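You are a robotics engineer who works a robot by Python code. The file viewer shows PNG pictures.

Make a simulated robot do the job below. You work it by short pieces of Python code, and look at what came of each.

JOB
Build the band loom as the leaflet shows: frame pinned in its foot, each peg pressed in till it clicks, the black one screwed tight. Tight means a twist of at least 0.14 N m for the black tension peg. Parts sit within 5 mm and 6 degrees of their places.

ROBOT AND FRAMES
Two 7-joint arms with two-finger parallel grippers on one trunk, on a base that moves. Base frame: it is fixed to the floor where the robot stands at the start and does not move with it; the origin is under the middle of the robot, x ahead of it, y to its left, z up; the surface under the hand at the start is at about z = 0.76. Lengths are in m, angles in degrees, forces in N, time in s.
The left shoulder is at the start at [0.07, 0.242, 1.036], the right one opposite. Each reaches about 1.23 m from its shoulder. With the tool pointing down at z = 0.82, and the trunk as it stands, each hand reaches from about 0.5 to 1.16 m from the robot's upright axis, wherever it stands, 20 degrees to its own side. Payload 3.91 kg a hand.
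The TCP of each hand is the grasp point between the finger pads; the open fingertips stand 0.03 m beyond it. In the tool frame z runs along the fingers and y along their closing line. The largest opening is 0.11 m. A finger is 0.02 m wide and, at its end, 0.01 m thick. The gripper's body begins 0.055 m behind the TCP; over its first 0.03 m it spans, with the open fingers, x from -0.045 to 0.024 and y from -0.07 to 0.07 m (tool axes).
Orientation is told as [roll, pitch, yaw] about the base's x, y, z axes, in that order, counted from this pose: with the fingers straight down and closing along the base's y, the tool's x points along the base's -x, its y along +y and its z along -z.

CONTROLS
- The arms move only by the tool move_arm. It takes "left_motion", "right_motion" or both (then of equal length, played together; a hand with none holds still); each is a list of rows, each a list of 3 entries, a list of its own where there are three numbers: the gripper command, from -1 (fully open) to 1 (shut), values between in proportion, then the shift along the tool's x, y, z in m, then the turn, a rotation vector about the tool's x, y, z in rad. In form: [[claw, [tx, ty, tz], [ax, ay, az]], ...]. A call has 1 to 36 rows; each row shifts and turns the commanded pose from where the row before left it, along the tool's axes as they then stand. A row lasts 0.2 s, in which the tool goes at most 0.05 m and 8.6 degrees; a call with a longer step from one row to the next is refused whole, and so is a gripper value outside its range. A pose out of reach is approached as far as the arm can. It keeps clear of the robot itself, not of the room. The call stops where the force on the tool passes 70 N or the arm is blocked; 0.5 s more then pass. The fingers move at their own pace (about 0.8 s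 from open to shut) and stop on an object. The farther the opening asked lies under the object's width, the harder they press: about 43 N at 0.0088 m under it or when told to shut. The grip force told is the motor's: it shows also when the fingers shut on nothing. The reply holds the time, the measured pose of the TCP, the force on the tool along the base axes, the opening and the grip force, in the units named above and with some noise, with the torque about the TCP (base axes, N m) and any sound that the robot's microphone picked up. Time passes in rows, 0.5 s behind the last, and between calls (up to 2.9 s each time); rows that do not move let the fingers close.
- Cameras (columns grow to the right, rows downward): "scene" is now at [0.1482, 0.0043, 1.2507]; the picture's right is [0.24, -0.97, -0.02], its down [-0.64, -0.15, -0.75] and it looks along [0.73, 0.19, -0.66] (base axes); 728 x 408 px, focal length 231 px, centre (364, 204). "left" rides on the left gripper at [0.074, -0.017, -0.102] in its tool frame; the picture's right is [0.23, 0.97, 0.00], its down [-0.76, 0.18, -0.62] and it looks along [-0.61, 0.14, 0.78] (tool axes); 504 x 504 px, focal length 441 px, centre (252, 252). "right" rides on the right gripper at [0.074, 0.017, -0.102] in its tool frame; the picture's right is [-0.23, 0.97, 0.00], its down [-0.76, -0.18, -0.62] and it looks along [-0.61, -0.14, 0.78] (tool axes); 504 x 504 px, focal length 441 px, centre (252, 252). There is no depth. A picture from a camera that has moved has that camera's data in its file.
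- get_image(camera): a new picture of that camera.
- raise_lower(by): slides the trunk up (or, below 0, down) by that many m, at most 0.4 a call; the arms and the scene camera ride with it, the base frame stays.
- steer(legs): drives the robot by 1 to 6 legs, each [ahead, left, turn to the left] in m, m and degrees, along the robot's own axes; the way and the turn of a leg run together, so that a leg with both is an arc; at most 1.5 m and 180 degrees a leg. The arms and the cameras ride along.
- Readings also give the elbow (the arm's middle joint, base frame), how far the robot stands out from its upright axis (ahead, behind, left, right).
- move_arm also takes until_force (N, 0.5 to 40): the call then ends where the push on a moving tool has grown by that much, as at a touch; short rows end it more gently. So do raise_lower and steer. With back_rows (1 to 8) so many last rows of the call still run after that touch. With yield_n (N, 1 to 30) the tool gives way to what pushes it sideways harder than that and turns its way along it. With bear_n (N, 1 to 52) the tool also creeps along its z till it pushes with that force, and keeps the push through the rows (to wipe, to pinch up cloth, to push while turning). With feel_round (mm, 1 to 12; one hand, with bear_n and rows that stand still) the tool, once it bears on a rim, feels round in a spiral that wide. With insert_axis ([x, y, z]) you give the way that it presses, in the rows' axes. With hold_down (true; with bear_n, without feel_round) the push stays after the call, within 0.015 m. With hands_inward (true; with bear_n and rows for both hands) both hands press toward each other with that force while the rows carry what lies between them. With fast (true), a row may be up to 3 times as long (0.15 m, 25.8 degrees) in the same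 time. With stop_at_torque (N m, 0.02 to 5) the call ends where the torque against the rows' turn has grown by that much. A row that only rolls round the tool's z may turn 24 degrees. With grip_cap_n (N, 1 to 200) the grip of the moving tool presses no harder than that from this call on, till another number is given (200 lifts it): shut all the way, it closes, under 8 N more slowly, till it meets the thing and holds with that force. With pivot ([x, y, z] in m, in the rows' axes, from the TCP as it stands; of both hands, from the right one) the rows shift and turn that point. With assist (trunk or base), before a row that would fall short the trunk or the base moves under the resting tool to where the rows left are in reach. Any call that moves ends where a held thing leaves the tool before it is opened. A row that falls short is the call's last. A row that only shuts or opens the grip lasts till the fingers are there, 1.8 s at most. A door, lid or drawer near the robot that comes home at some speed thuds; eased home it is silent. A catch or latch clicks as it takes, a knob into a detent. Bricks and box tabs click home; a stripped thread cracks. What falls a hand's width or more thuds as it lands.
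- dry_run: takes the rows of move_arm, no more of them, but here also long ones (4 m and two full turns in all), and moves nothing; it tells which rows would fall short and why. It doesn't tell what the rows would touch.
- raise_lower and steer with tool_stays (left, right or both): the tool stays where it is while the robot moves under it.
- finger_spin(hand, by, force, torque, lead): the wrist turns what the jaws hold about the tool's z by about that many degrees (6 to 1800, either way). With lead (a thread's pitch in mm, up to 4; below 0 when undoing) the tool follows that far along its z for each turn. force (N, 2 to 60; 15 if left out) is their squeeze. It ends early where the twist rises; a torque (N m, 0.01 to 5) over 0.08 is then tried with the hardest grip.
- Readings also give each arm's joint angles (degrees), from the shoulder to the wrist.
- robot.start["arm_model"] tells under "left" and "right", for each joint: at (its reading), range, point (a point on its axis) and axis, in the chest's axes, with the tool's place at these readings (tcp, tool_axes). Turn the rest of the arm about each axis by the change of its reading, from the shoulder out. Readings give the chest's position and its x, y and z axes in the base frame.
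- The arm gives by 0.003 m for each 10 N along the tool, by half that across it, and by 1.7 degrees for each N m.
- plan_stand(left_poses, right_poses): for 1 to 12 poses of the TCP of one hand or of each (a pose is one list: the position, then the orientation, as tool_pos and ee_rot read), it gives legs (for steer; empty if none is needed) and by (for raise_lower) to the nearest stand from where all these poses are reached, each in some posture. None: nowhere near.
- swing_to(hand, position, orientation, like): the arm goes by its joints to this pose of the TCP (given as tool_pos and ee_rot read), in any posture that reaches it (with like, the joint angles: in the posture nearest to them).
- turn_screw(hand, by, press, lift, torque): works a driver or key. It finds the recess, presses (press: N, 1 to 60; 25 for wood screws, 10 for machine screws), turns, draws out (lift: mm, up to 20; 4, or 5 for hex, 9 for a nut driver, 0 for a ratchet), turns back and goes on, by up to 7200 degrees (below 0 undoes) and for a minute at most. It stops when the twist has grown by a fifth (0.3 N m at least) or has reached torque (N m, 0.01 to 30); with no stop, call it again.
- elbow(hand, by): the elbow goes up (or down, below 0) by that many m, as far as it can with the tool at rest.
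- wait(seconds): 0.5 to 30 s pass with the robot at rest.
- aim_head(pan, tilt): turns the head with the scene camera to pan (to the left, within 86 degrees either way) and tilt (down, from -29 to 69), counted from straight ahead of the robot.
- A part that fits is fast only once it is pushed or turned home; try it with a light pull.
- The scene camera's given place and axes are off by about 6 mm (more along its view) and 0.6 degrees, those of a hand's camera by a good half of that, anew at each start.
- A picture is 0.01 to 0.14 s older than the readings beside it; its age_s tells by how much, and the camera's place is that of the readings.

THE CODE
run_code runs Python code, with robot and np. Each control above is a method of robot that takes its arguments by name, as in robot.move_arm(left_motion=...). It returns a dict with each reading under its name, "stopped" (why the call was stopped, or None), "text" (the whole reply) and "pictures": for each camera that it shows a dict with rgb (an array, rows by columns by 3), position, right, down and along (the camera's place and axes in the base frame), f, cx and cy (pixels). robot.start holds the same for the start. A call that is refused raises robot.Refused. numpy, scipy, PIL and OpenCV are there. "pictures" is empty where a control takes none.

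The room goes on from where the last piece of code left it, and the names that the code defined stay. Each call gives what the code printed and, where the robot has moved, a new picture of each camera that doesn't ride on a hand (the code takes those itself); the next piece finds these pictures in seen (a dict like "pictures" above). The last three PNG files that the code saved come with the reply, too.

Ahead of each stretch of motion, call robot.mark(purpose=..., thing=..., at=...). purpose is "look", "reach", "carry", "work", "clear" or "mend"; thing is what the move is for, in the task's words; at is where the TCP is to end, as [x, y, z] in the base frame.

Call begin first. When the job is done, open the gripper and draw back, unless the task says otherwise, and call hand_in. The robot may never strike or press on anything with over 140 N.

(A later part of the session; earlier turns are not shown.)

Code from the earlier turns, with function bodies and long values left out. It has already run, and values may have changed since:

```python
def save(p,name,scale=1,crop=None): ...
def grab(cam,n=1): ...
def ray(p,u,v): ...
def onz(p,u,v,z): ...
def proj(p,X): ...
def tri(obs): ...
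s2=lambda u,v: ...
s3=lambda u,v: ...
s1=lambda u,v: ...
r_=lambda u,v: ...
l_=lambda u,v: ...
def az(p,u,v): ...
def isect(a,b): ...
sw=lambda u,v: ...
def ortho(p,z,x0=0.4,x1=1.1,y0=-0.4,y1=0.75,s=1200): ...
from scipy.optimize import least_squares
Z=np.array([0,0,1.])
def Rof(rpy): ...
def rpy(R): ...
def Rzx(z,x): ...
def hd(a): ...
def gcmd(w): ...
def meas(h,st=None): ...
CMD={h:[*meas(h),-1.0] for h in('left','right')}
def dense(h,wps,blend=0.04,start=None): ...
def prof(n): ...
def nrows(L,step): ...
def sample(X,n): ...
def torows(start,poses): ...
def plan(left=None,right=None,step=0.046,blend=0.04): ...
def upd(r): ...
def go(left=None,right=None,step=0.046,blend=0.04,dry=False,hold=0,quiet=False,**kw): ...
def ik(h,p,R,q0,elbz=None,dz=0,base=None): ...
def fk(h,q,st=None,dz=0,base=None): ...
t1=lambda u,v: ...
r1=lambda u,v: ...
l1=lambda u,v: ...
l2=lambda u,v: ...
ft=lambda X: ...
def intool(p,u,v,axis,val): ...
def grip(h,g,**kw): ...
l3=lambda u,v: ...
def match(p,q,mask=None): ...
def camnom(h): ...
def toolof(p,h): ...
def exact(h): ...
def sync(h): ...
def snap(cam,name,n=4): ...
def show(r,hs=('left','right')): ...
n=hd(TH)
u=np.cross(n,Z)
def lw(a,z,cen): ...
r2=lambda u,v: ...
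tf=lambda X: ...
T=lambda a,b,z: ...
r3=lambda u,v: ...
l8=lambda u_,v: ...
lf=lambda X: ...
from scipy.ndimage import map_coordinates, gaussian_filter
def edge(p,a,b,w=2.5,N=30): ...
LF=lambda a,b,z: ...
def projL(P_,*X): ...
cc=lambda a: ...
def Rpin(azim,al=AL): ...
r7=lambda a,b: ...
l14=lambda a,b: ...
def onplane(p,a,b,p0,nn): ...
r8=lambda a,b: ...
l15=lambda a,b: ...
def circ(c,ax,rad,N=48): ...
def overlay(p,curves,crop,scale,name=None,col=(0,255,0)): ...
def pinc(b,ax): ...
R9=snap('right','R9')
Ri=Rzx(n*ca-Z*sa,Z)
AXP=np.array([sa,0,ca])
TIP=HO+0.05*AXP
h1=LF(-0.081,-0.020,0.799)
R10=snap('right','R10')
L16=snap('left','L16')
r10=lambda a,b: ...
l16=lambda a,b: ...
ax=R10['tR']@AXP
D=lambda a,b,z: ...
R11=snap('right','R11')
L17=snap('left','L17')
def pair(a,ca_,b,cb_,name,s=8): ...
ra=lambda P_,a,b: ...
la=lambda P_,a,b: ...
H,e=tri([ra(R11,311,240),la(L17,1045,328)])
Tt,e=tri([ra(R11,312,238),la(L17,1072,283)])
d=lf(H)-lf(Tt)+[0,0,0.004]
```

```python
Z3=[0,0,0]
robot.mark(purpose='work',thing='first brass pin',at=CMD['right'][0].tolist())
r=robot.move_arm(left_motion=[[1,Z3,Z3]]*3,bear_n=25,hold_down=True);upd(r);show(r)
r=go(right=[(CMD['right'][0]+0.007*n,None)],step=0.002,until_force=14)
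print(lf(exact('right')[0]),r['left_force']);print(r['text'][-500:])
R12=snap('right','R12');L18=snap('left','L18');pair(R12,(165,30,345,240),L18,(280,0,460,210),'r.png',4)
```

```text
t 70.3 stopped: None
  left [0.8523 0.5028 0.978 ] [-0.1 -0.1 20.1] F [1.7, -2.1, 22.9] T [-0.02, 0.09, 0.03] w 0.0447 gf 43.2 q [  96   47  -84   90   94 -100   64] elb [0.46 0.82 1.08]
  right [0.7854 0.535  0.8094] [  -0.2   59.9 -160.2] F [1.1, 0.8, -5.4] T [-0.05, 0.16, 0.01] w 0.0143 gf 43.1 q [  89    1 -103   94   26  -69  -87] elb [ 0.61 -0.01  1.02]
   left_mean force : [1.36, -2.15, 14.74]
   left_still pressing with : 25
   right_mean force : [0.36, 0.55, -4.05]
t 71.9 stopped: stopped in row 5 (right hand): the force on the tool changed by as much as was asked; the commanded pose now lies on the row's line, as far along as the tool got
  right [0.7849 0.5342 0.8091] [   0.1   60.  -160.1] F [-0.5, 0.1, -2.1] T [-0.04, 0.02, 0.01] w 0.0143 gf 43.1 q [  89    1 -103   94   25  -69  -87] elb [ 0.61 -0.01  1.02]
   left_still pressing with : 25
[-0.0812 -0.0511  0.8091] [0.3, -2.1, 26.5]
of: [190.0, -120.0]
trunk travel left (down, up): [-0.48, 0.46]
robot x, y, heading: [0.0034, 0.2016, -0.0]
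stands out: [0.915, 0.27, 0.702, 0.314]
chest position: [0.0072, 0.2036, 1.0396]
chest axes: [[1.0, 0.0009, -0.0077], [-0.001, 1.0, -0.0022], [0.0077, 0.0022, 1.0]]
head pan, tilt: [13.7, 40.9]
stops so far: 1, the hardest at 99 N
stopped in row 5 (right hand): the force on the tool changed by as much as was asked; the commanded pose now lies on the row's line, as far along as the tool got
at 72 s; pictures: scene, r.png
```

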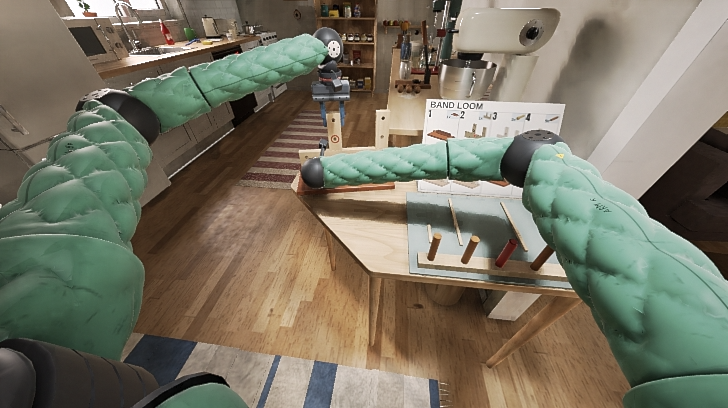

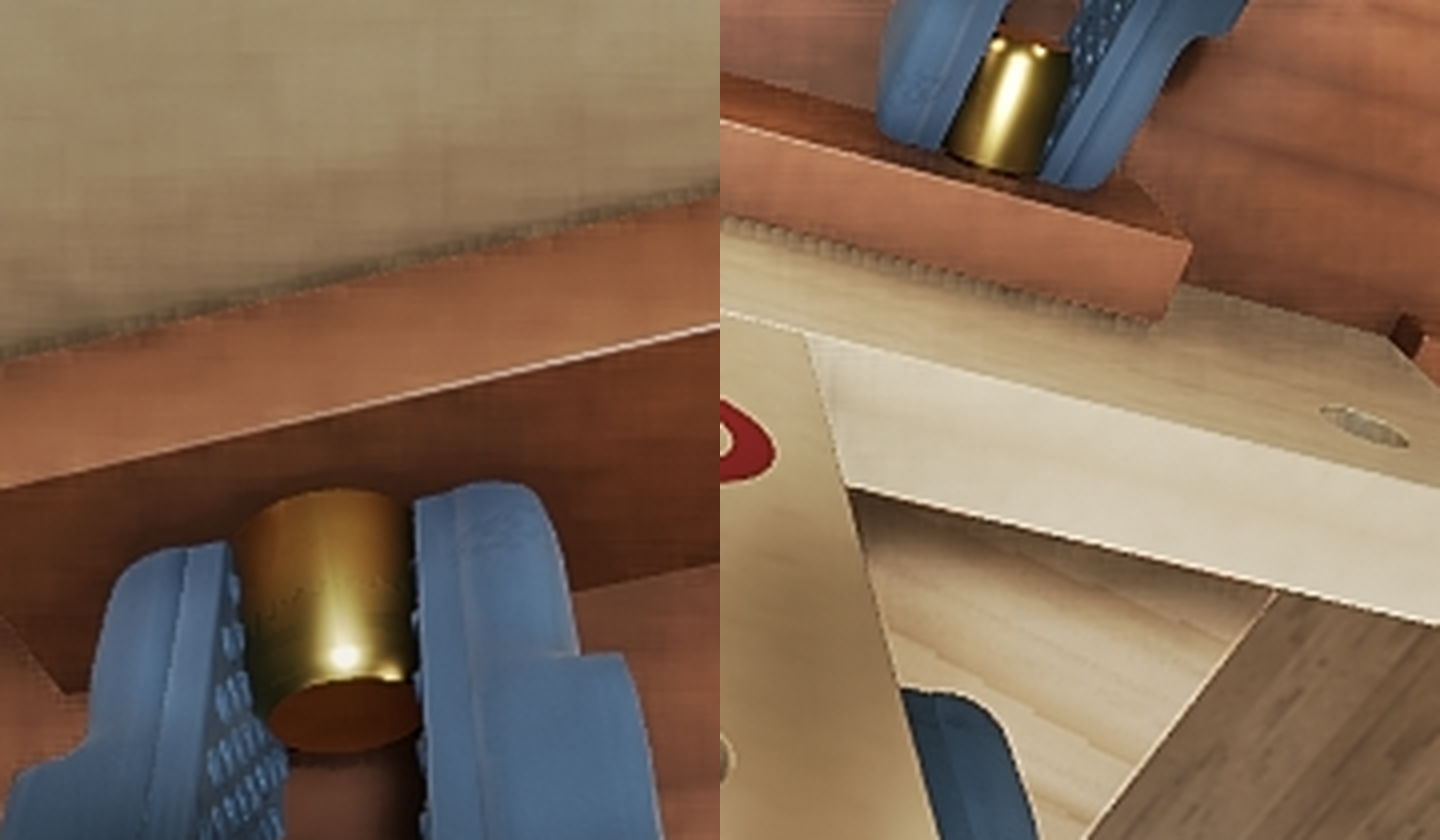

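```python
pinhome=CMD['right'][0].copy()
r=go(right=[(CMD['right'][0]-0.004*n,None)],step=0.002,until_force=4)
print(lf(exact('right')[0]),r['left_force'])
R13=snap('right','R13');L19=snap('left','L19');pair(R13,(165,30,345,240),L19,(280,0,460,210),'r.png',4)
```

```text
t 72.7 stopped: None
  right [0.7812 0.5342 0.8094] [   0.1   59.8 -160.1] F [0.7, 0.3, -4.2] T [-0.06, 0.13, 0.02] w 0.0143 gf 43.3 q [  89    1 -103   94   26  -70  -87] elb [ 0.61 -0.01  1.02]
   left_still pressing with : 25
[-0.0825 -0.0545  0.8094] [0.1, -1.3, 25.7]
at 73 s; pictures: scene, r.png
```

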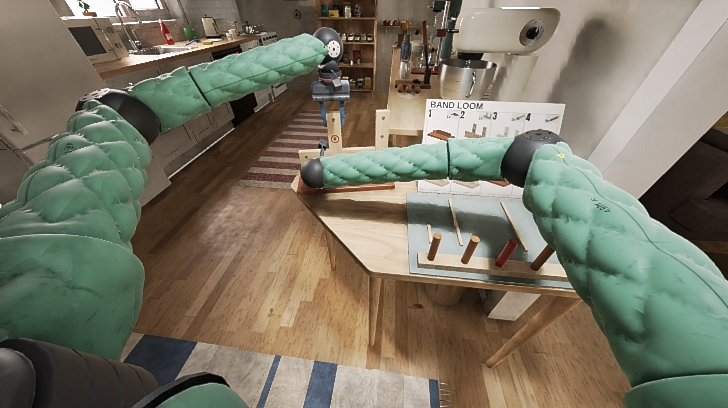

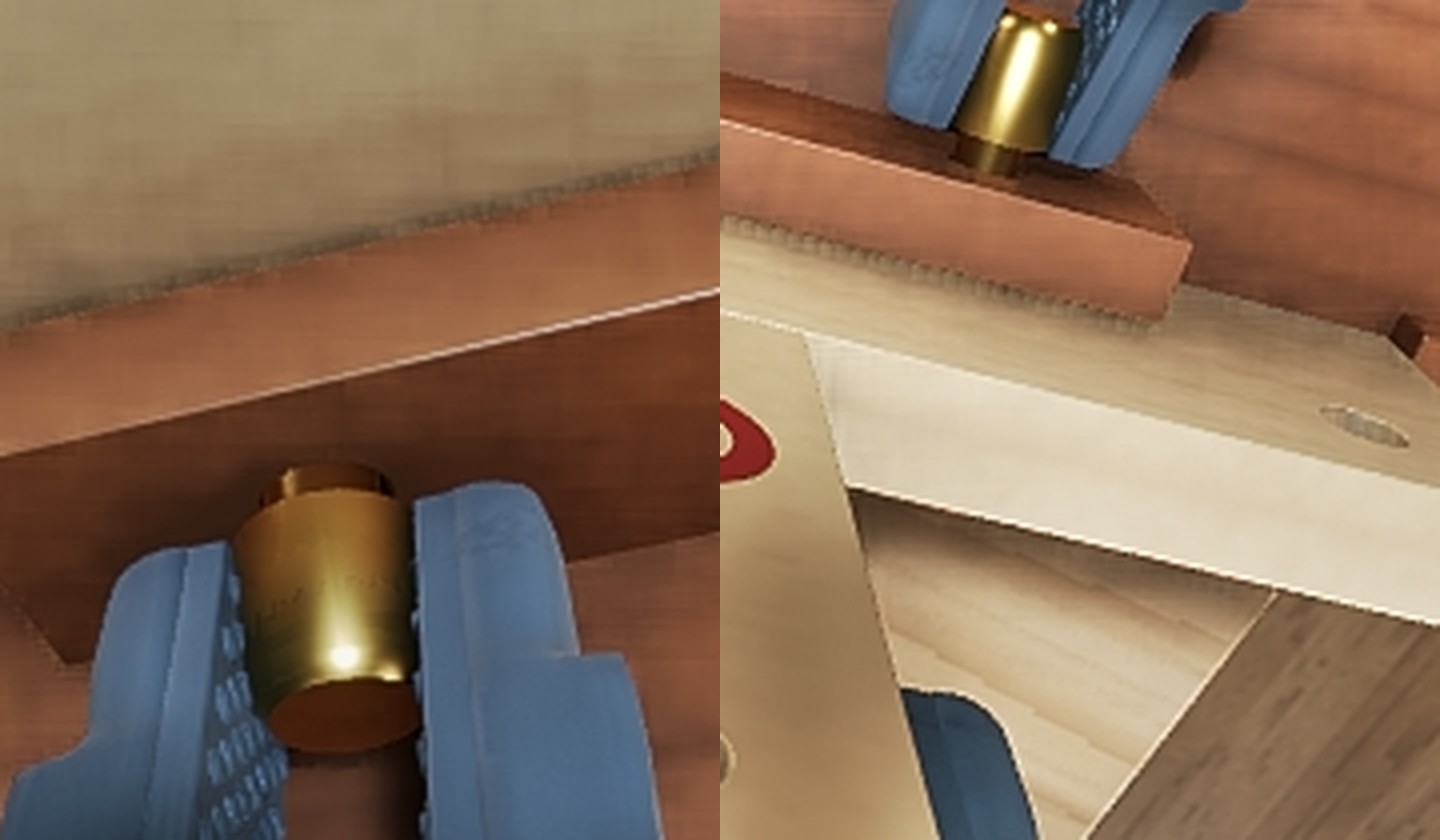

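```python
robot.mark(purpose='mend',thing='first brass pin',at=(pinhome-0.002*n).tolist())
r=grip('right',gcmd(0.022))
r=go(right=[(CMD['right'][0]-0.003*n-0.0007*Z,None)],step=0.003)
r=grip('right',1.0)
r=go(right=[(CMD['right'][0]+0.014*n,None)],step=0.002,until_force=18)
print(lf(exact('right')[0]),r['left_force'])
R13=snap('right','R13b');L19=snap('left','L19b');pair(R13,(165,30,345,240),L19,(280,0,460,210),'r.png',4)
```

```text
t 73.4 stopped: None
  right [0.7802 0.5332 0.8115] [   0.4   60.1 -159.8] F [0.6, 0.0, -0.5] T [0.0, -0.02, 0.0] w 0.0222 gf 0.1 q [  89    1 -103   94   25  -70  -86] elb [ 0.61 -0.01  1.02]
   left_mean force : [0.39, -2.34, 25.52]
   left_still pressing with : 25
   right_mean force : [0.22, 0.03, -2.09]
t 74.0 stopped: None
  right [0.7776 0.5328 0.8098] [   0.1   60.2 -160.1] F [0.3, 0.1, -0.4] T [0.0, -0.01, 0.0] w 0.0222 gf 0.0 q [  89    1 -103   94   25  -70  -86] elb [ 0.61 -0.02  1.02]
   left_still pressing with : 25
t 74.8 stopped: None
  right [0.7775 0.5324 0.81  ] [   0.1   60.1 -160. ] F [-0.1, -0.2, -0.6] T [0.02, -0.03, 0.01] w 0.0139 gf 43.4 q [  89    1 -103   94   25  -70  -86] elb [ 0.61 -0.01  1.02]
   left_mean force : [0.27, -2.19, 25.32]
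   left_still pressing with : 25
   right_mean force : [0.02, -0.07, 0.11]
t 76.9 stopped: stopped in row 8 (right hand): the force on the tool changed by as much as was asked; the commanded pose now lies on the row's line, as far along as the tool got
  right [0.7827 0.534  0.8101] [   0.3   60.2 -159.9] F [-3.0, -1.9, 2.7] T [-0.01, -0.02, -0.01] w 0.0139 gf 42.9 q [  89    1 -103   94   25  -70  -87] elb [ 0.61 -0.01  1.02]
   left_still pressing with : 25
[-0.0819 -0.0532  0.8101] [-0.5, -1.8, 24.8]
at 77 s; pictures: scene, r.png
```

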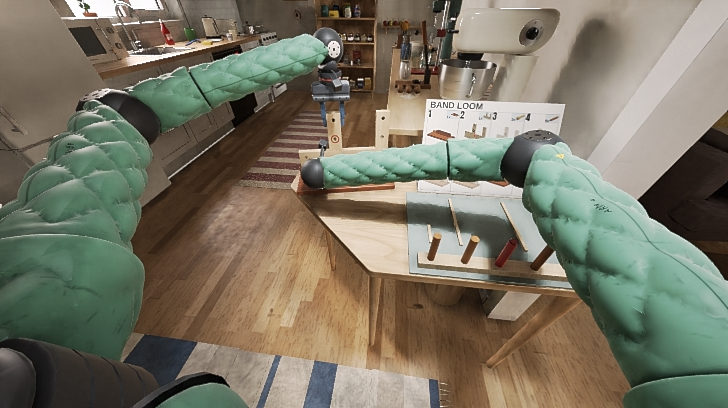

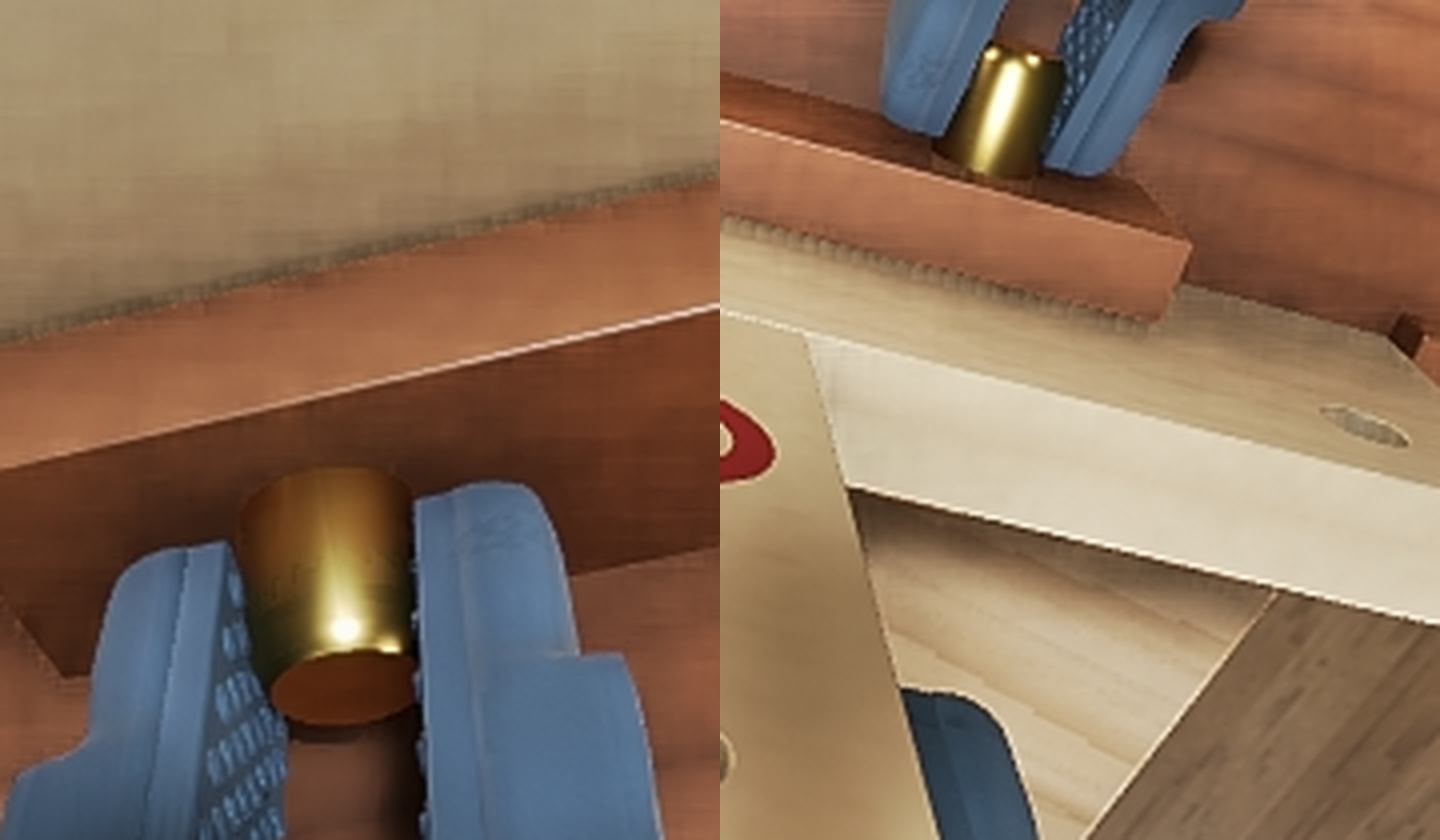

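```python
robot.mark(purpose='work',thing='first brass pin',at=CMD['right'][0].tolist())
r=go(right=[(CMD['right'][0]-0.0035*n,None)],step=0.002,until_force=8)
print(lf(exact('right')[0]),r['left_force'])
R13=snap('right','R13c');L19=snap('left','L19c');pair(R13,(165,30,345,240),L19,(280,0,460,210),'r.png',3)
```

```text
t 77.7 stopped: None
  right [0.7805 0.5328 0.8094] [   0.2   60.3 -159.9] F [-0.3, 0.6, 2.4] T [0.05, -0.05, 0.0] w 0.0139 gf 43.0 q [  89    1 -103   94   25  -70  -86] elb [ 0.61 -0.01  1.02]
   left_still pressing with : 25
[-0.0815 -0.0556  0.8094] [-0.4, -2.1, 25.7]
at 78 s; pictures: scene, r.png
```

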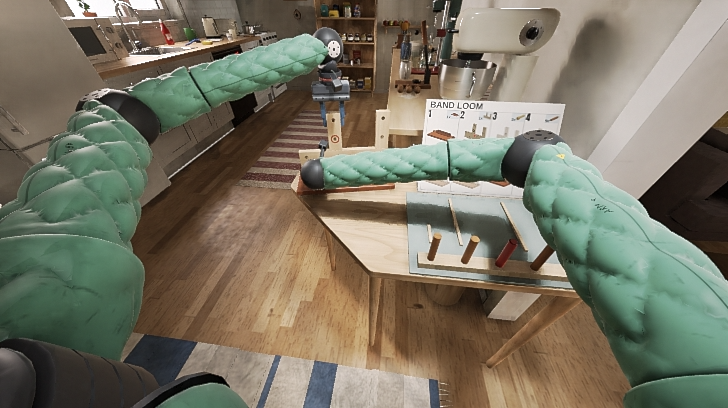

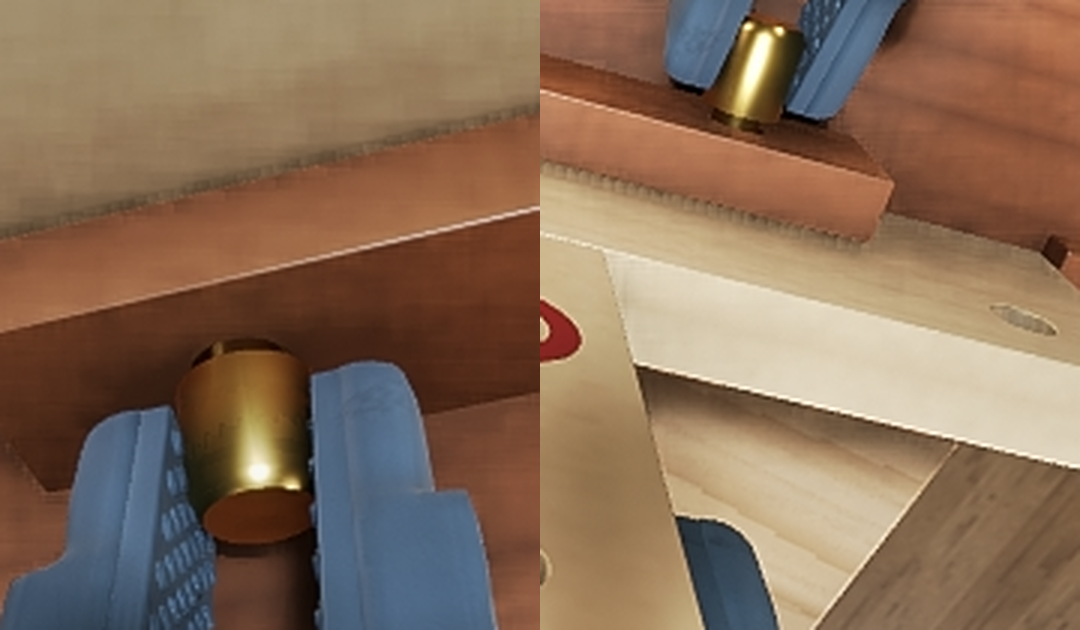

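```python
r=go(right=[(CMD['right'][0]+0.016*n,None)],step=0.0025,until_force=28)
print(lf(exact('right')[0]),r['left_force'],lf(exact('left')[0]))
R13=snap('right','R13d');L19=snap('left','L19d');pair(R13,(165,30,345,240),L19,(280,0,460,210),'r.png',3)
```

```text
t 79.7 stopped: None
  right [0.7861 0.5353 0.8091] [   0.6   59.7 -159.8] F [-19.9, -11.0, 1.4] T [-0.1, 0.18, -0.16] w 0.0139 gf 43.2 q [  89    0 -103   93   26  -69  -87] elb [ 0.61 -0.01  1.02]
   left_still pressing with : 25
[-0.0819 -0.0496  0.8091] [3.1, 2.7, 25.6] [-0.0289  0.0038  0.9763]
at 80 s; pictures: scene, r.png
```

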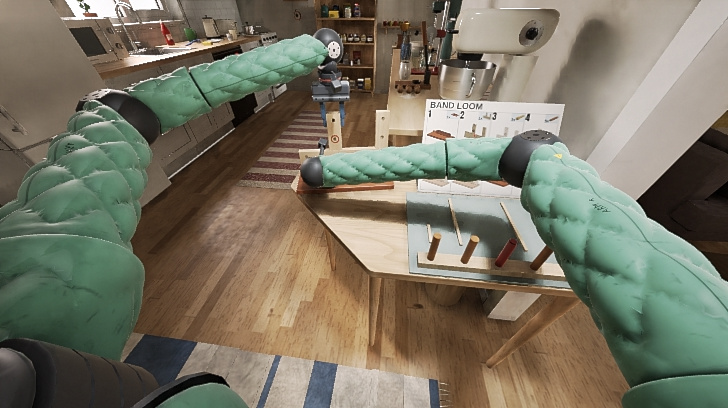

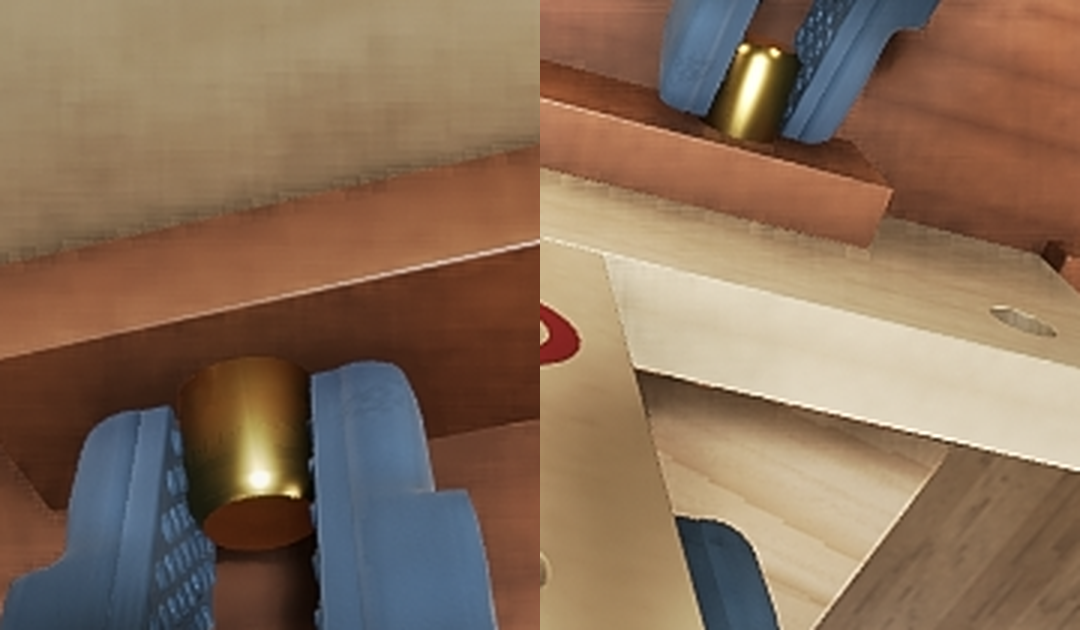

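```python
robot.mark(purpose='clear',thing='first brass pin',at=(CMD['right'][0]-0.05*n+0.03*Z).tolist())
r=go(right=[(CMD['right'][0]-0.007*n,None)],step=0.005)
r=grip('right',gcmd(0.03))
pin2=np.array([0.670,-0.268,0.8162]);Rp2=Rpin(-90)
sync('right');p0=CMD['right'][0]
WR=[(p0-0.05*n+0.035*Z,Ri,gcmd(0.04)),([0.63,0.22,0.96],Rzx(hd(10)*0.5-Z,hd(10))),([0.64,-0.1,0.97],Rpin(-50,15)),(pin2-0.11*Rp2[:,2]+Z*0.02+[0,0.02,0],Rp2),(pin2-0.07*Rp2[:,2],Rp2)]
P=go(right=WR,dry=True,step=0.042)
```

```text
t 80.3 stopped: None
  right [0.7866 0.5361 0.8098] [   0.3   59.9 -159.9] F [-4.6, -1.7, 0.6] T [-0.06, 0.06, -0.04] w 0.0139 gf 43.2 q [  89    1 -103   93   26  -69  -87] elb [ 0.61 -0.01  1.02]
   left_still pressing with : 25
t 81.5 stopped: None
  right [0.7862 0.536  0.8101] [   0.4   59.8 -159.8] F [-0.1, 0.6, -0.5] T [-0.01, 0.02, 0.01] w 0.03 gf 0.1 q [  89    1 -103   93   26  -69  -87] elb [ 0.61 -0.01  1.02]
   left_mean force : [1.68, 1.76, 25.13]
   left_still pressing with : 25
   right_mean force : [-0.05, -0.08, 0.09]
29 rows; every row is in reach
at 82 s; pictures: scene
```

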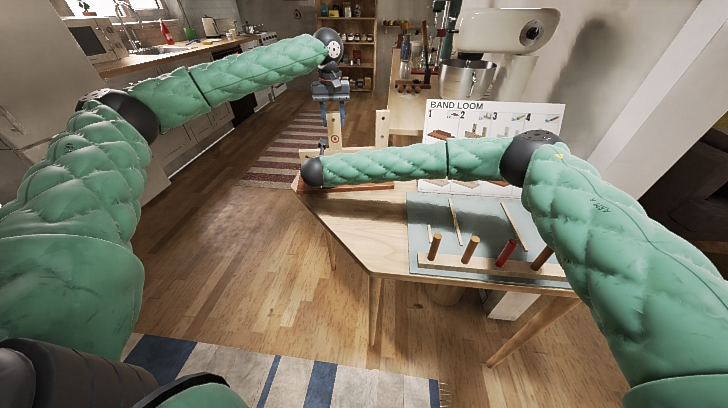

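```python
robot.mark(purpose='reach',thing='second brass pin',at=(pin2-0.026*Rp2[:,2]).tolist())
r=go(right=WR,step=0.042)
R14=snap('right','R14');save(R14,'r.png',2)
L20=snap('left','L20');save(L20,'l.png',2,(0,0,504,300))
S5=snap('scene','S5',6);save(S5,'s.png',5,(500,100,728,300))
```

```text
t 88.4 stopped: None
  right [ 0.6727 -0.3044  0.87  ] [ -0.1 -30.5  90.1] F [-0.4, -0.6, 0.0] T [0.04, 0.02, -0.02] w 0.0382 gf 0.1 q [ 86  81 -86 105 118 -78 -69] elb [ 0.2  -0.57  1.03]
   left_still pressing with : 25
at 88 s; pictures: scene, r.png, l.png, s.png
```

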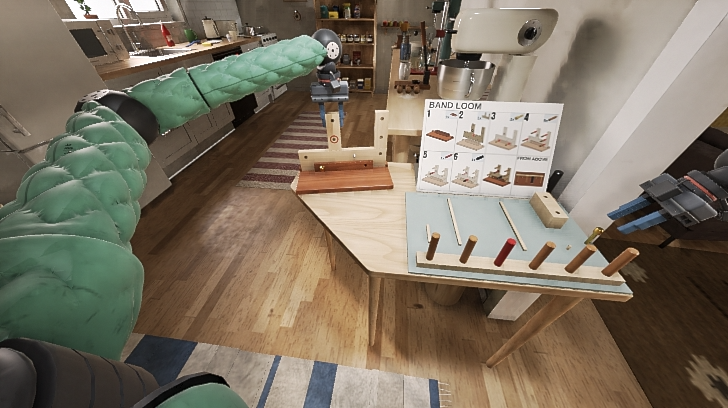

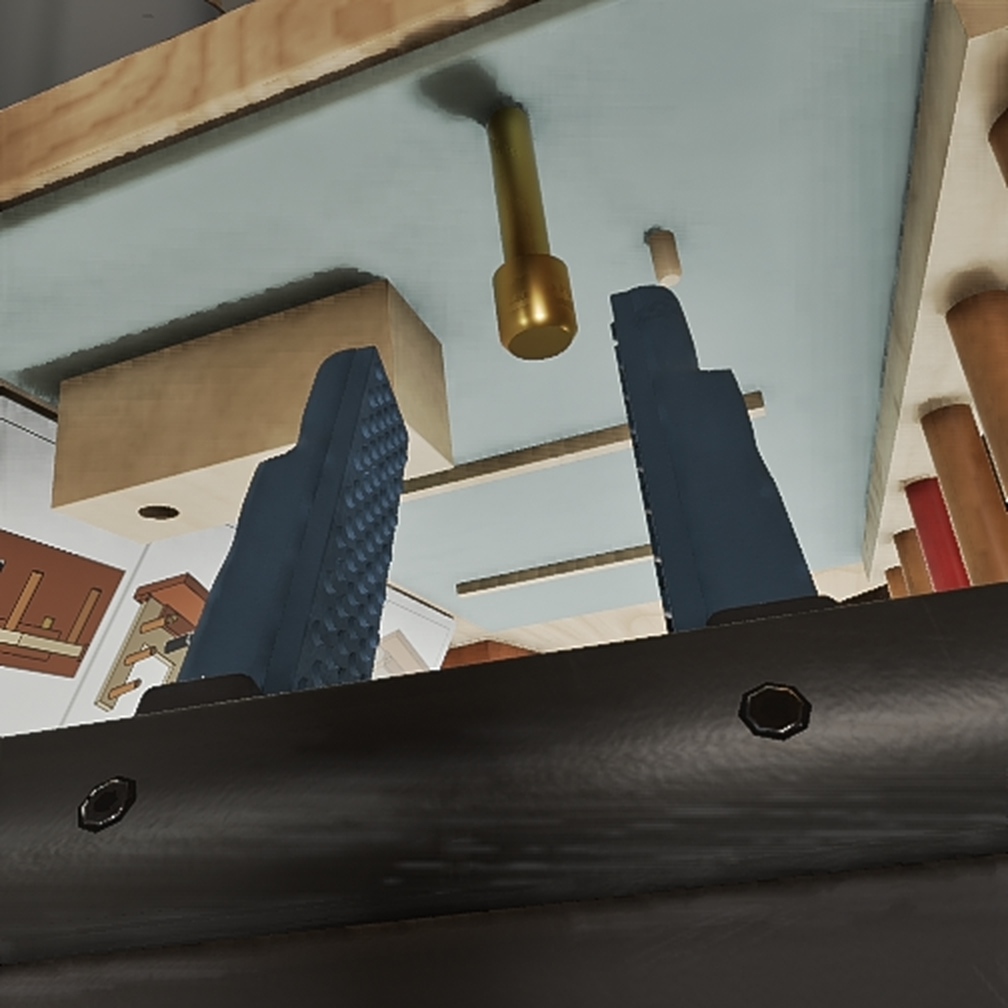

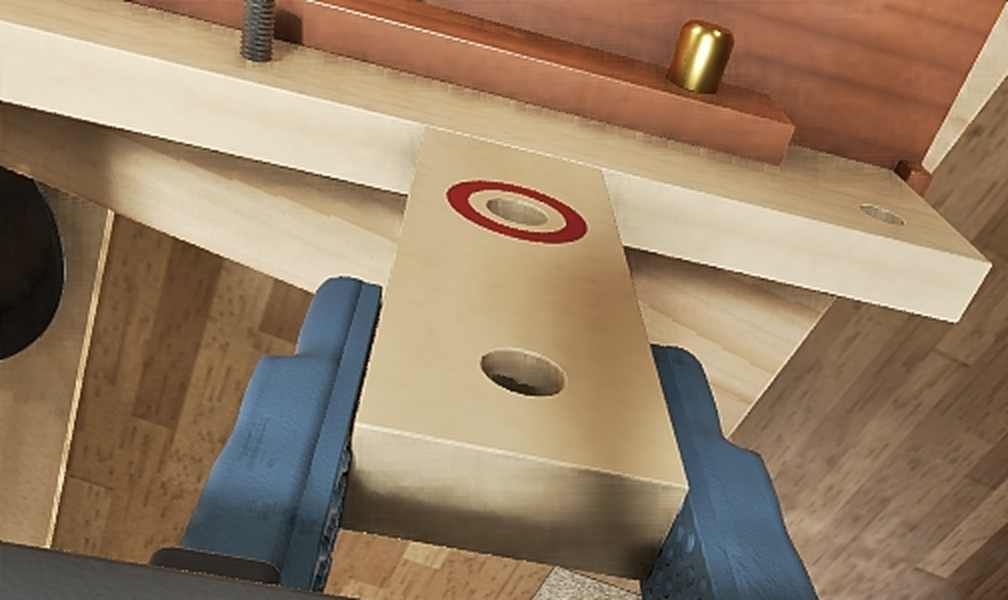

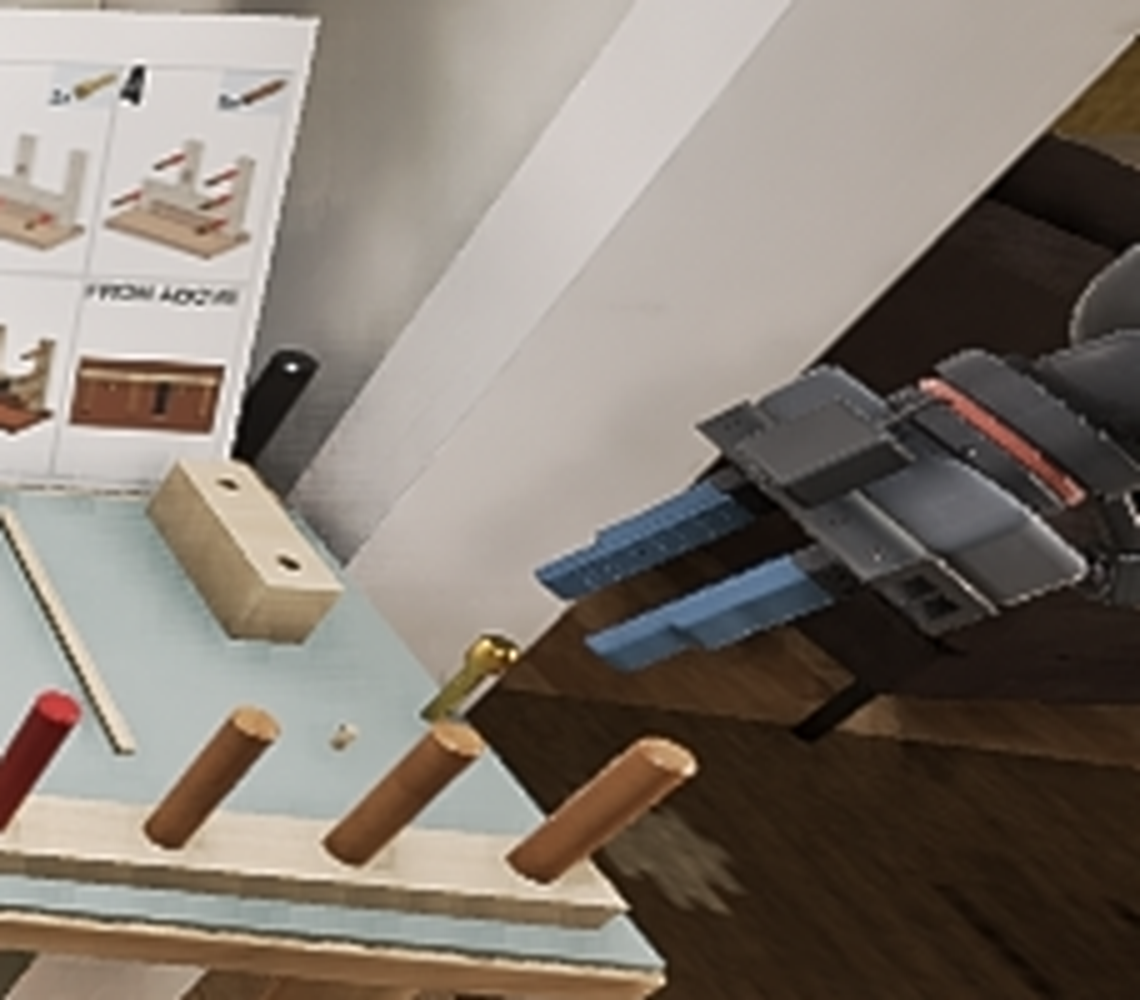

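```python
r14=lambda a,b:(R14,a/2,b/2)
for z in(0.763,0.7665):
    b=onz(*r14(508,106),z);c_=b-0.0048*hd(-97);f=lambda a,b_:onplane(*r14(a,b_),c_,hd(-97))
    print(c_,'top',f(539,340),'head',np.linalg.norm(f(496,310)-f(573,295)),'under',onplane(*r14(531,254),c_+0.008*hd(-97),hd(-97)))
pin2=np.r_[c_[:2]+[0,0.0008],f(539,340)[2]-0.0087];print(pin2)
HO2=np.array([0.0035,0,0.0265])
sync('right')
r=go(right=[(pin2-Rp2@(HO2+[0,0,0.02]),Rp2,gcmd(0.033)),(pin2-Rp2@HO2,Rp2,gcmd(0.033))],step=0.014,blend=0.012)
R15=snap('right','R15');save(np.hstack([overlay(p,[],(160,30,340,250),4) for p in(R9,R15)]),'r.png')
```

```text
[ 0.6677 -0.2605  0.763 ] top [ 0.6684 -0.2605  0.8222] head 0.016652188923089527 under [ 0.6668 -0.2684  0.8066]
[ 0.6675 -0.2639  0.7665] top [ 0.6681 -0.264   0.8243] head 0.016292602072248294 under [ 0.6665 -0.2718  0.8091]
[ 0.6675 -0.2631  0.8156]
t 90.1 stopped: None
  right [ 0.668  -0.2737  0.8406] [ -0.2 -30.1  90. ] F [-0.6, -0.1, -0.1] T [0.0, 0.01, 0.01] w 0.0323 gf 0.1 q [ 86  80 -89 108 116 -74 -67] elb [ 0.2  -0.57  1.03]
   left_still pressing with : 25
at 90 s; pictures: scene, r.png
```

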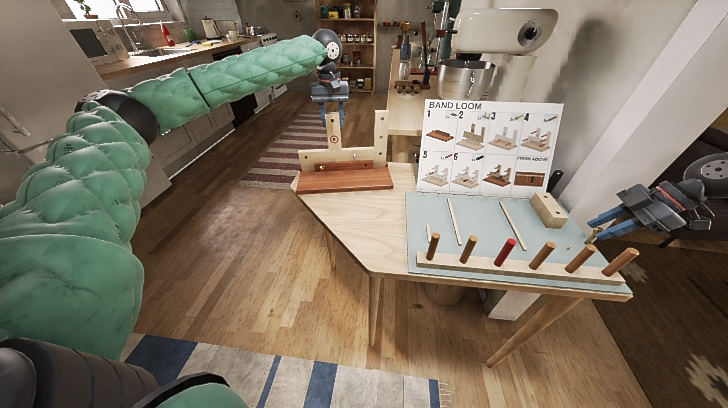

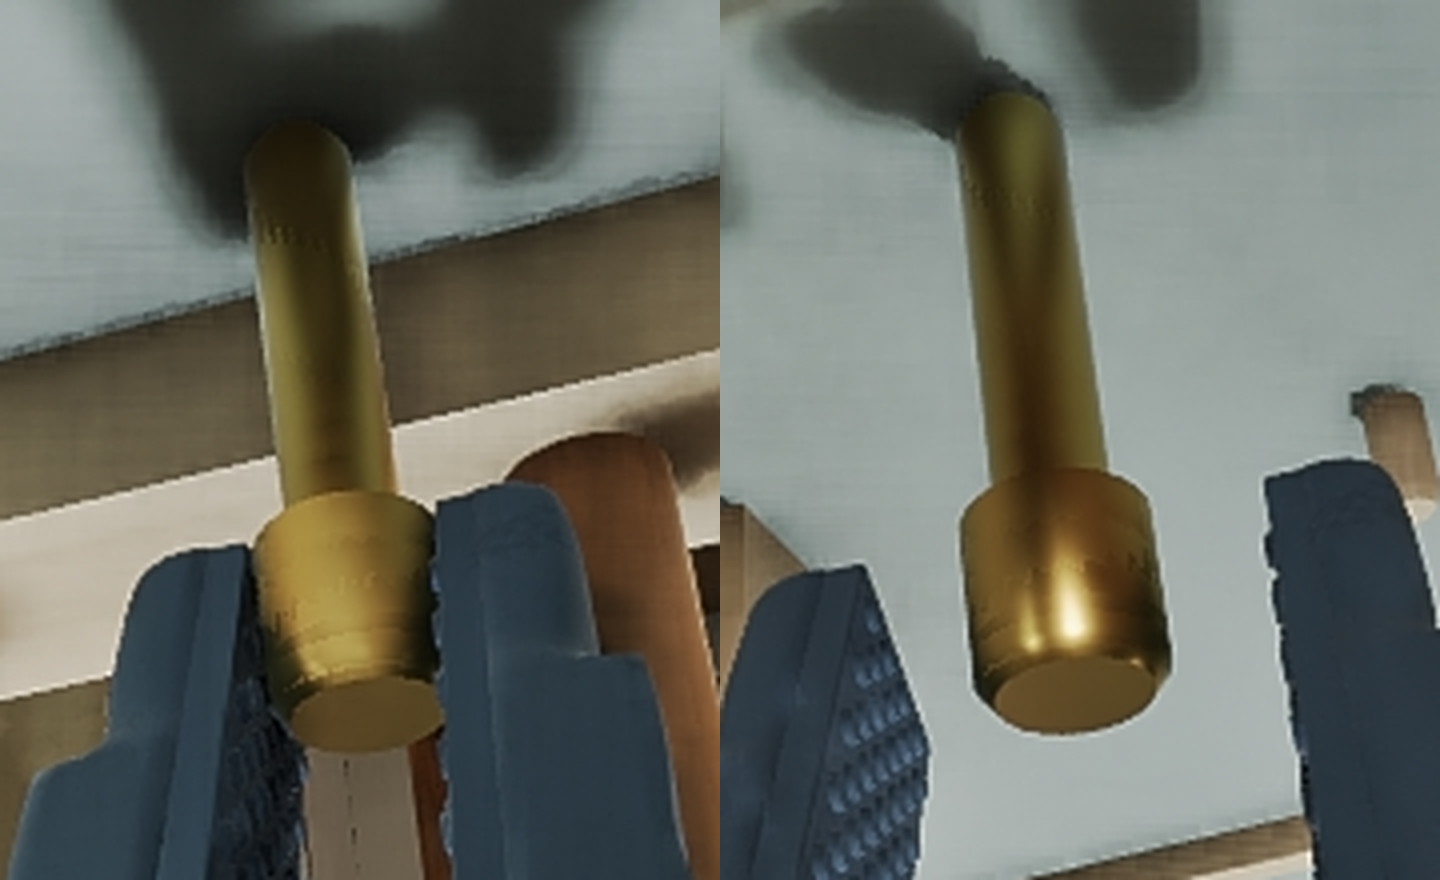

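```python
r=grip('right',1.0)
R16=snap('right','R16')
assert 0.012<r['right_gripper_width']<0.0165
TIP2=HO2+0.05*AXP
h2=LF(0.0755,-0.020,0.799);p0=CMD['right'][0]
pre=h2-0.018*n+Z*0.006-Ri@TIP2
WR=[(p0+Z*0.10,Rp2),([0.65,-0.1,0.98],Rpin(-50,15)),([0.66,0.16,0.97],Rzx(hd(10)*0.5-Z,hd(10))),(pre-0.04*n+Z*0.05,Ri),(pre,Ri)]
P=go(right=WR,dry=True,step=0.042)
# hand model against the leaflet
def handpts(w=0.02):
    B=[[x,y,z] for x in(-.025,.025) for y in np.linspace(-.07,.07,5) for z in(-.055,-.1)]+[[-.045,y,z] for y in(-.03,.03) for z in(-.055,-.09)]
    B+=[[x,y,z] for x in(.06,.105) for y in(-.005,.04) for z in(-.09,-.135)]+[[x,s*(w/2+t),z] for x in(-.01,.01) for s in(-1,1) for t,z in((.01,.03),(.018,-.05))]
    B+=[[.045*np.cos(a),.045*np.sin(a),z] for a in np.arange(8)*np.pi/4 for z in(-.13,-.19,-.23)]
    return np.array(B)
LA,LB,LC=np.array([0.800,0.196,0.762]),np.array([0.852,-0.217,0.762]),np.array([0.950,0.215,1.02])
def dleaf(X):
    e1=LB-LA;e2=LC-LA;a=np.clip((X-LA)@e1/(e1@e1),0,1);b=np.clip((X-LA)@e2/(e2@e2),0,1)
    return np.linalg.norm(X-LA-a[:,None]*e1-b[:,None]*e2,axis=1).min()
print(np.array([dleaf(p+handpts()@R.T) for p,R,g in P['right']]))
```

```text
t 90.9 stopped: None
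  right [ 0.6675 -0.2737  0.8407] [ -0.1 -30.2  90. ] F [-0.4, 0.0, -0.1] T [-0.02, 0.01, -0.02] w 0.0141 gf 43.4 q [ 86  80 -89 108 116 -74 -67] elb [ 0.2  -0.57  1.03]
   left_mean force : [0.76, 7.51, 24.25]
   left_still pressing with : 25
   right_mean force : [0.07, 0.22, -0.39]
28 rows; every row is in reach
[0.1832 0.197  0.2163 0.2229 0.2179 0.2171 0.2186 0.2209 0.224  0.2266
 0.229  0.2275 0.2233 0.2193 0.2154 0.2117 0.2081 0.2046 0.2012 0.1878
 0.1624 0.1418 0.1317 0.1344 0.1466 0.1324 0.117  0.1106]
at 91 s; pictures: scene
```

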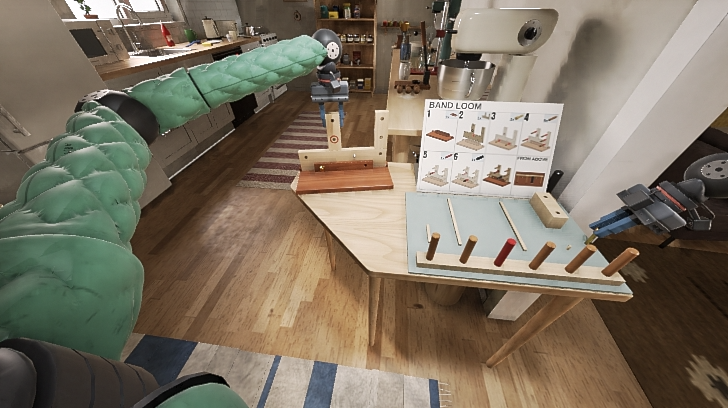

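```python
robot.mark(purpose='carry',thing='second brass pin',at=(h2-Ri@TIP2).tolist())
r=go(right=WR,step=0.042)
R17=snap('right','R17');save(R17,'r.png',4,(100,0,400,240))
L21=snap('left','L21');save(L21,'l.png',6,(40,0,240,100))
print(lf(R17['tp']),lf(CMD['right'][0]))
```

```text
t 97.5 stopped: None
  right [0.7815 0.366  0.8128] [  -0.2   59.8 -160.4] F [0.4, -0.2, -0.2] T [-0.01, 0.05, 0.0] w 0.0142 gf 43.2 q [ 86  19 -99 109  21 -69 -92] elb [ 0.59 -0.18  0.99]
   left_still pressing with : 25
[ 0.0756 -0.1118  0.8128] [ 0.0755 -0.1127  0.8152]
at 98 s; pictures: scene, r.png, l.png
```

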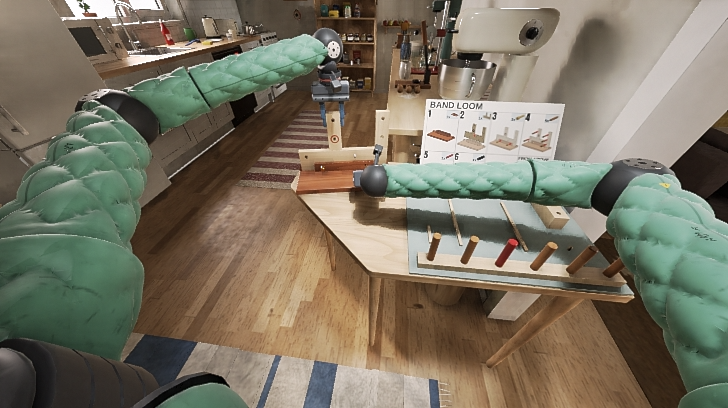

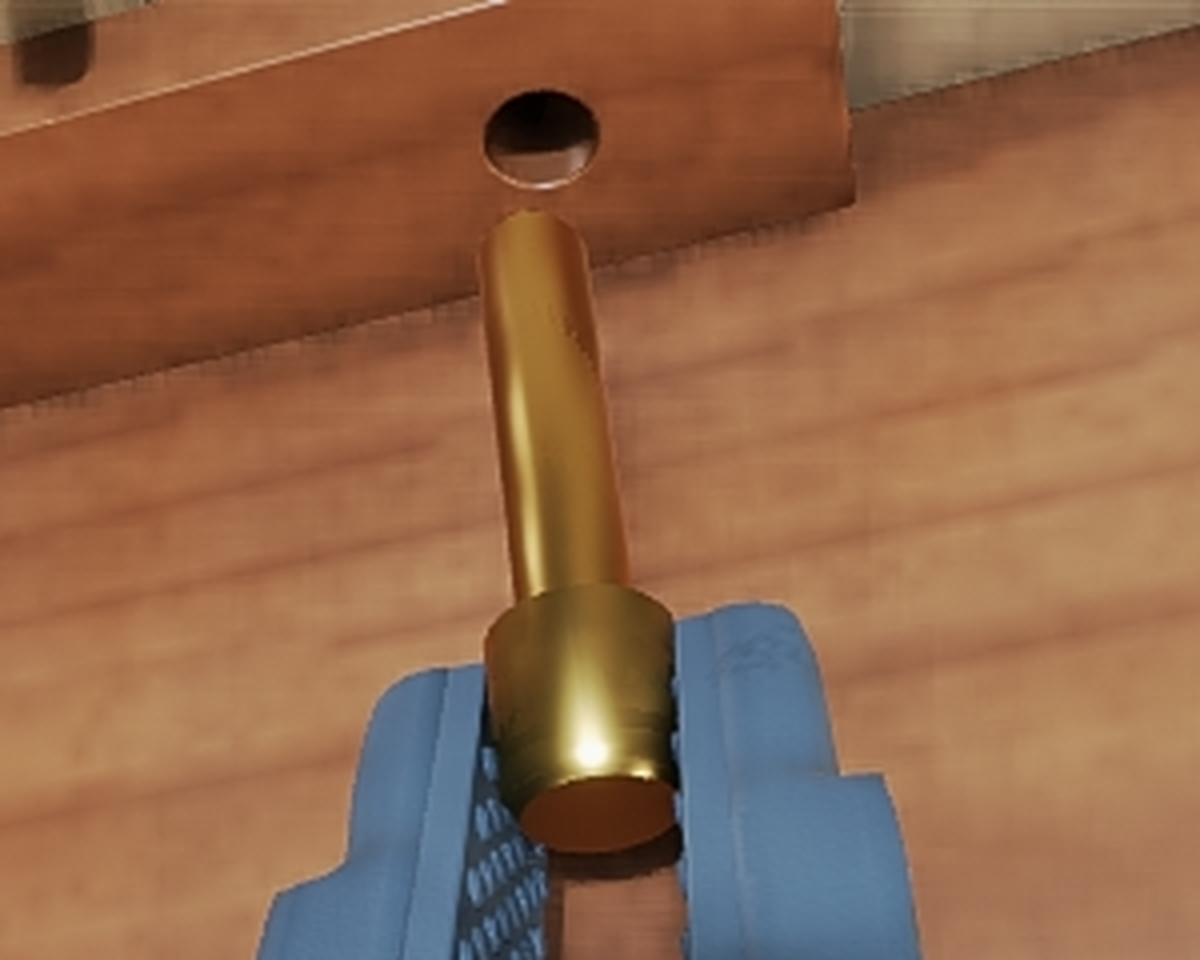

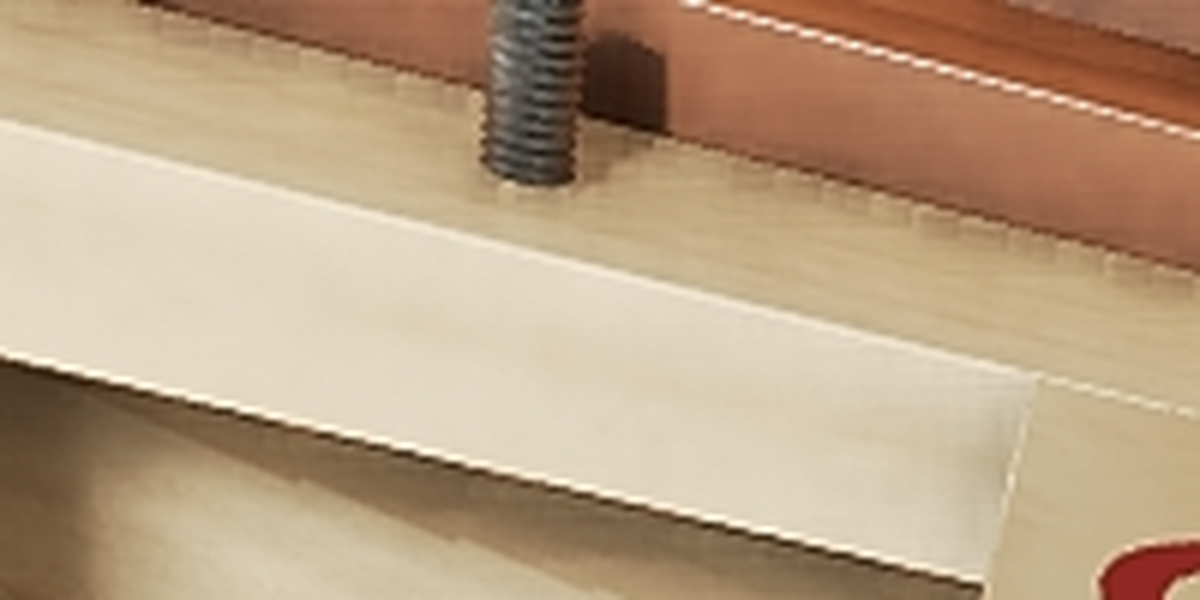

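```python
def fitcirc(p,c,nn,rad,w=2.5,it=2,sel=None):
    c=np.array(c,float)
    for k in range(it):
        C=circ(c,nn,rad,49)[:-1]
        if sel is not None:C=C[sel(C-c)]
        uv=proj(p,C);m=proj(p,c+(C-c)*1.05)-uv;m/=np.linalg.norm(m,axis=1)[:,None];s=np.arange(-w,w+.01,0.1);X=[]
        for a,mm in zip(uv,m):
            xy=a+s[:,None]*mm;pr=np.stack([map_coordinates(p['rgb'][...,j],[xy[:,1]-.5,xy[:,0]-.5],order=1) for j in range(3)],1)
            g=np.linalg.norm(gaussian_filter(pr,(5,0),order=(1,0),mode='nearest'),axis=1);X.append(onplane(p,*xy[np.argmax(g)],c,nn))
        X=np.array(X);a=np.cross(nn,[0.3,0.5,0.8]);a/=np.linalg.norm(a);b=np.cross(nn,a)
        o=least_squares(lambda x:np.linalg.norm(X-c-x[0]*a-x[1]*b,axis=1)-x[2],[0,0,rad],loss='cauchy',f_scale=0.0001).x
        c=c+o[0]*a+o[1]*b;rad=o[2]
    return c,rad
for P_,px,tip,top,bot in((R10,(236.5,44.5),TIP,((160,31),(265,2)),((270,68),(490,16))),(R17,(235.3,34.7),TIP2,((102,33),(222,1.5)),((102,101),(215,75)))):
    H,rad=fitcirc(P_,onplane(P_,*px,h1,n),n,0.0057);t_=P_['tp']+P_['tR']@tip
    print(lf(H),rad,'tip',lf(t_),lf(H)-lf(t_),proj(P_,t_+0.004*Z))
    print('  top',[lf(onplane(P_,*x,h1,n)) for x in edge(P_,*top)],'bot',[lf(onplane(P_,*x,h1,n)) for x in edge(P_,*bot)])
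```

```text
[-0.0821 -0.02    0.7996] 0.00551792433537611 tip [-0.0825 -0.0417  0.8094] [ 0.0004  0.0217 -0.0098] [232.3045  59.6007]
  top [array([-0.109 , -0.02  ,  0.8147]), array([-0.0673, -0.02  ,  0.8149])] bot [array([-0.0708, -0.02  ,  0.7815]), array([ 0.0218, -0.02  ,  0.7818])]
[ 0.0774 -0.02    0.8   ] 0.005758335015885324 tip [ 0.0758 -0.0371  0.8023] [ 0.0016  0.0171 -0.0023] [232.0558  57.4205]
  top [array([ 0.0298, -0.02  ,  0.8157]), array([ 0.0762, -0.02  ,  0.8155])] bot [array([ 0.0119, -0.02  ,  0.7832]), array([ 0.0642, -0.02  ,  0.7826])]
at 98 s; pictures: none, as the robot has not moved
```

```python
r=go(right=[(CMD['right'][0]+D(0.0018,0.0137,-0.0045),Ri)],step=0.007)
R18=snap('right','R18');print(lf(R18['tp']))
pair(R11,(195,20,285,110),R18,(195,20,285,110),'r.png')
```

```text
t 98.4 stopped: None
  right [0.7939 0.3692 0.8094] [  -0.4   59.8 -160.6] F [-0.2, -0.1, -1.2] T [-0.01, -0.01, 0.01] w 0.0142 gf 42.8 q [ 86  19 -99 108  21 -68 -92] elb [ 0.59 -0.18  0.99]
   left_still pressing with : 25
[ 0.0768 -0.099   0.8094]
at 98 s; pictures: scene, r.png
```

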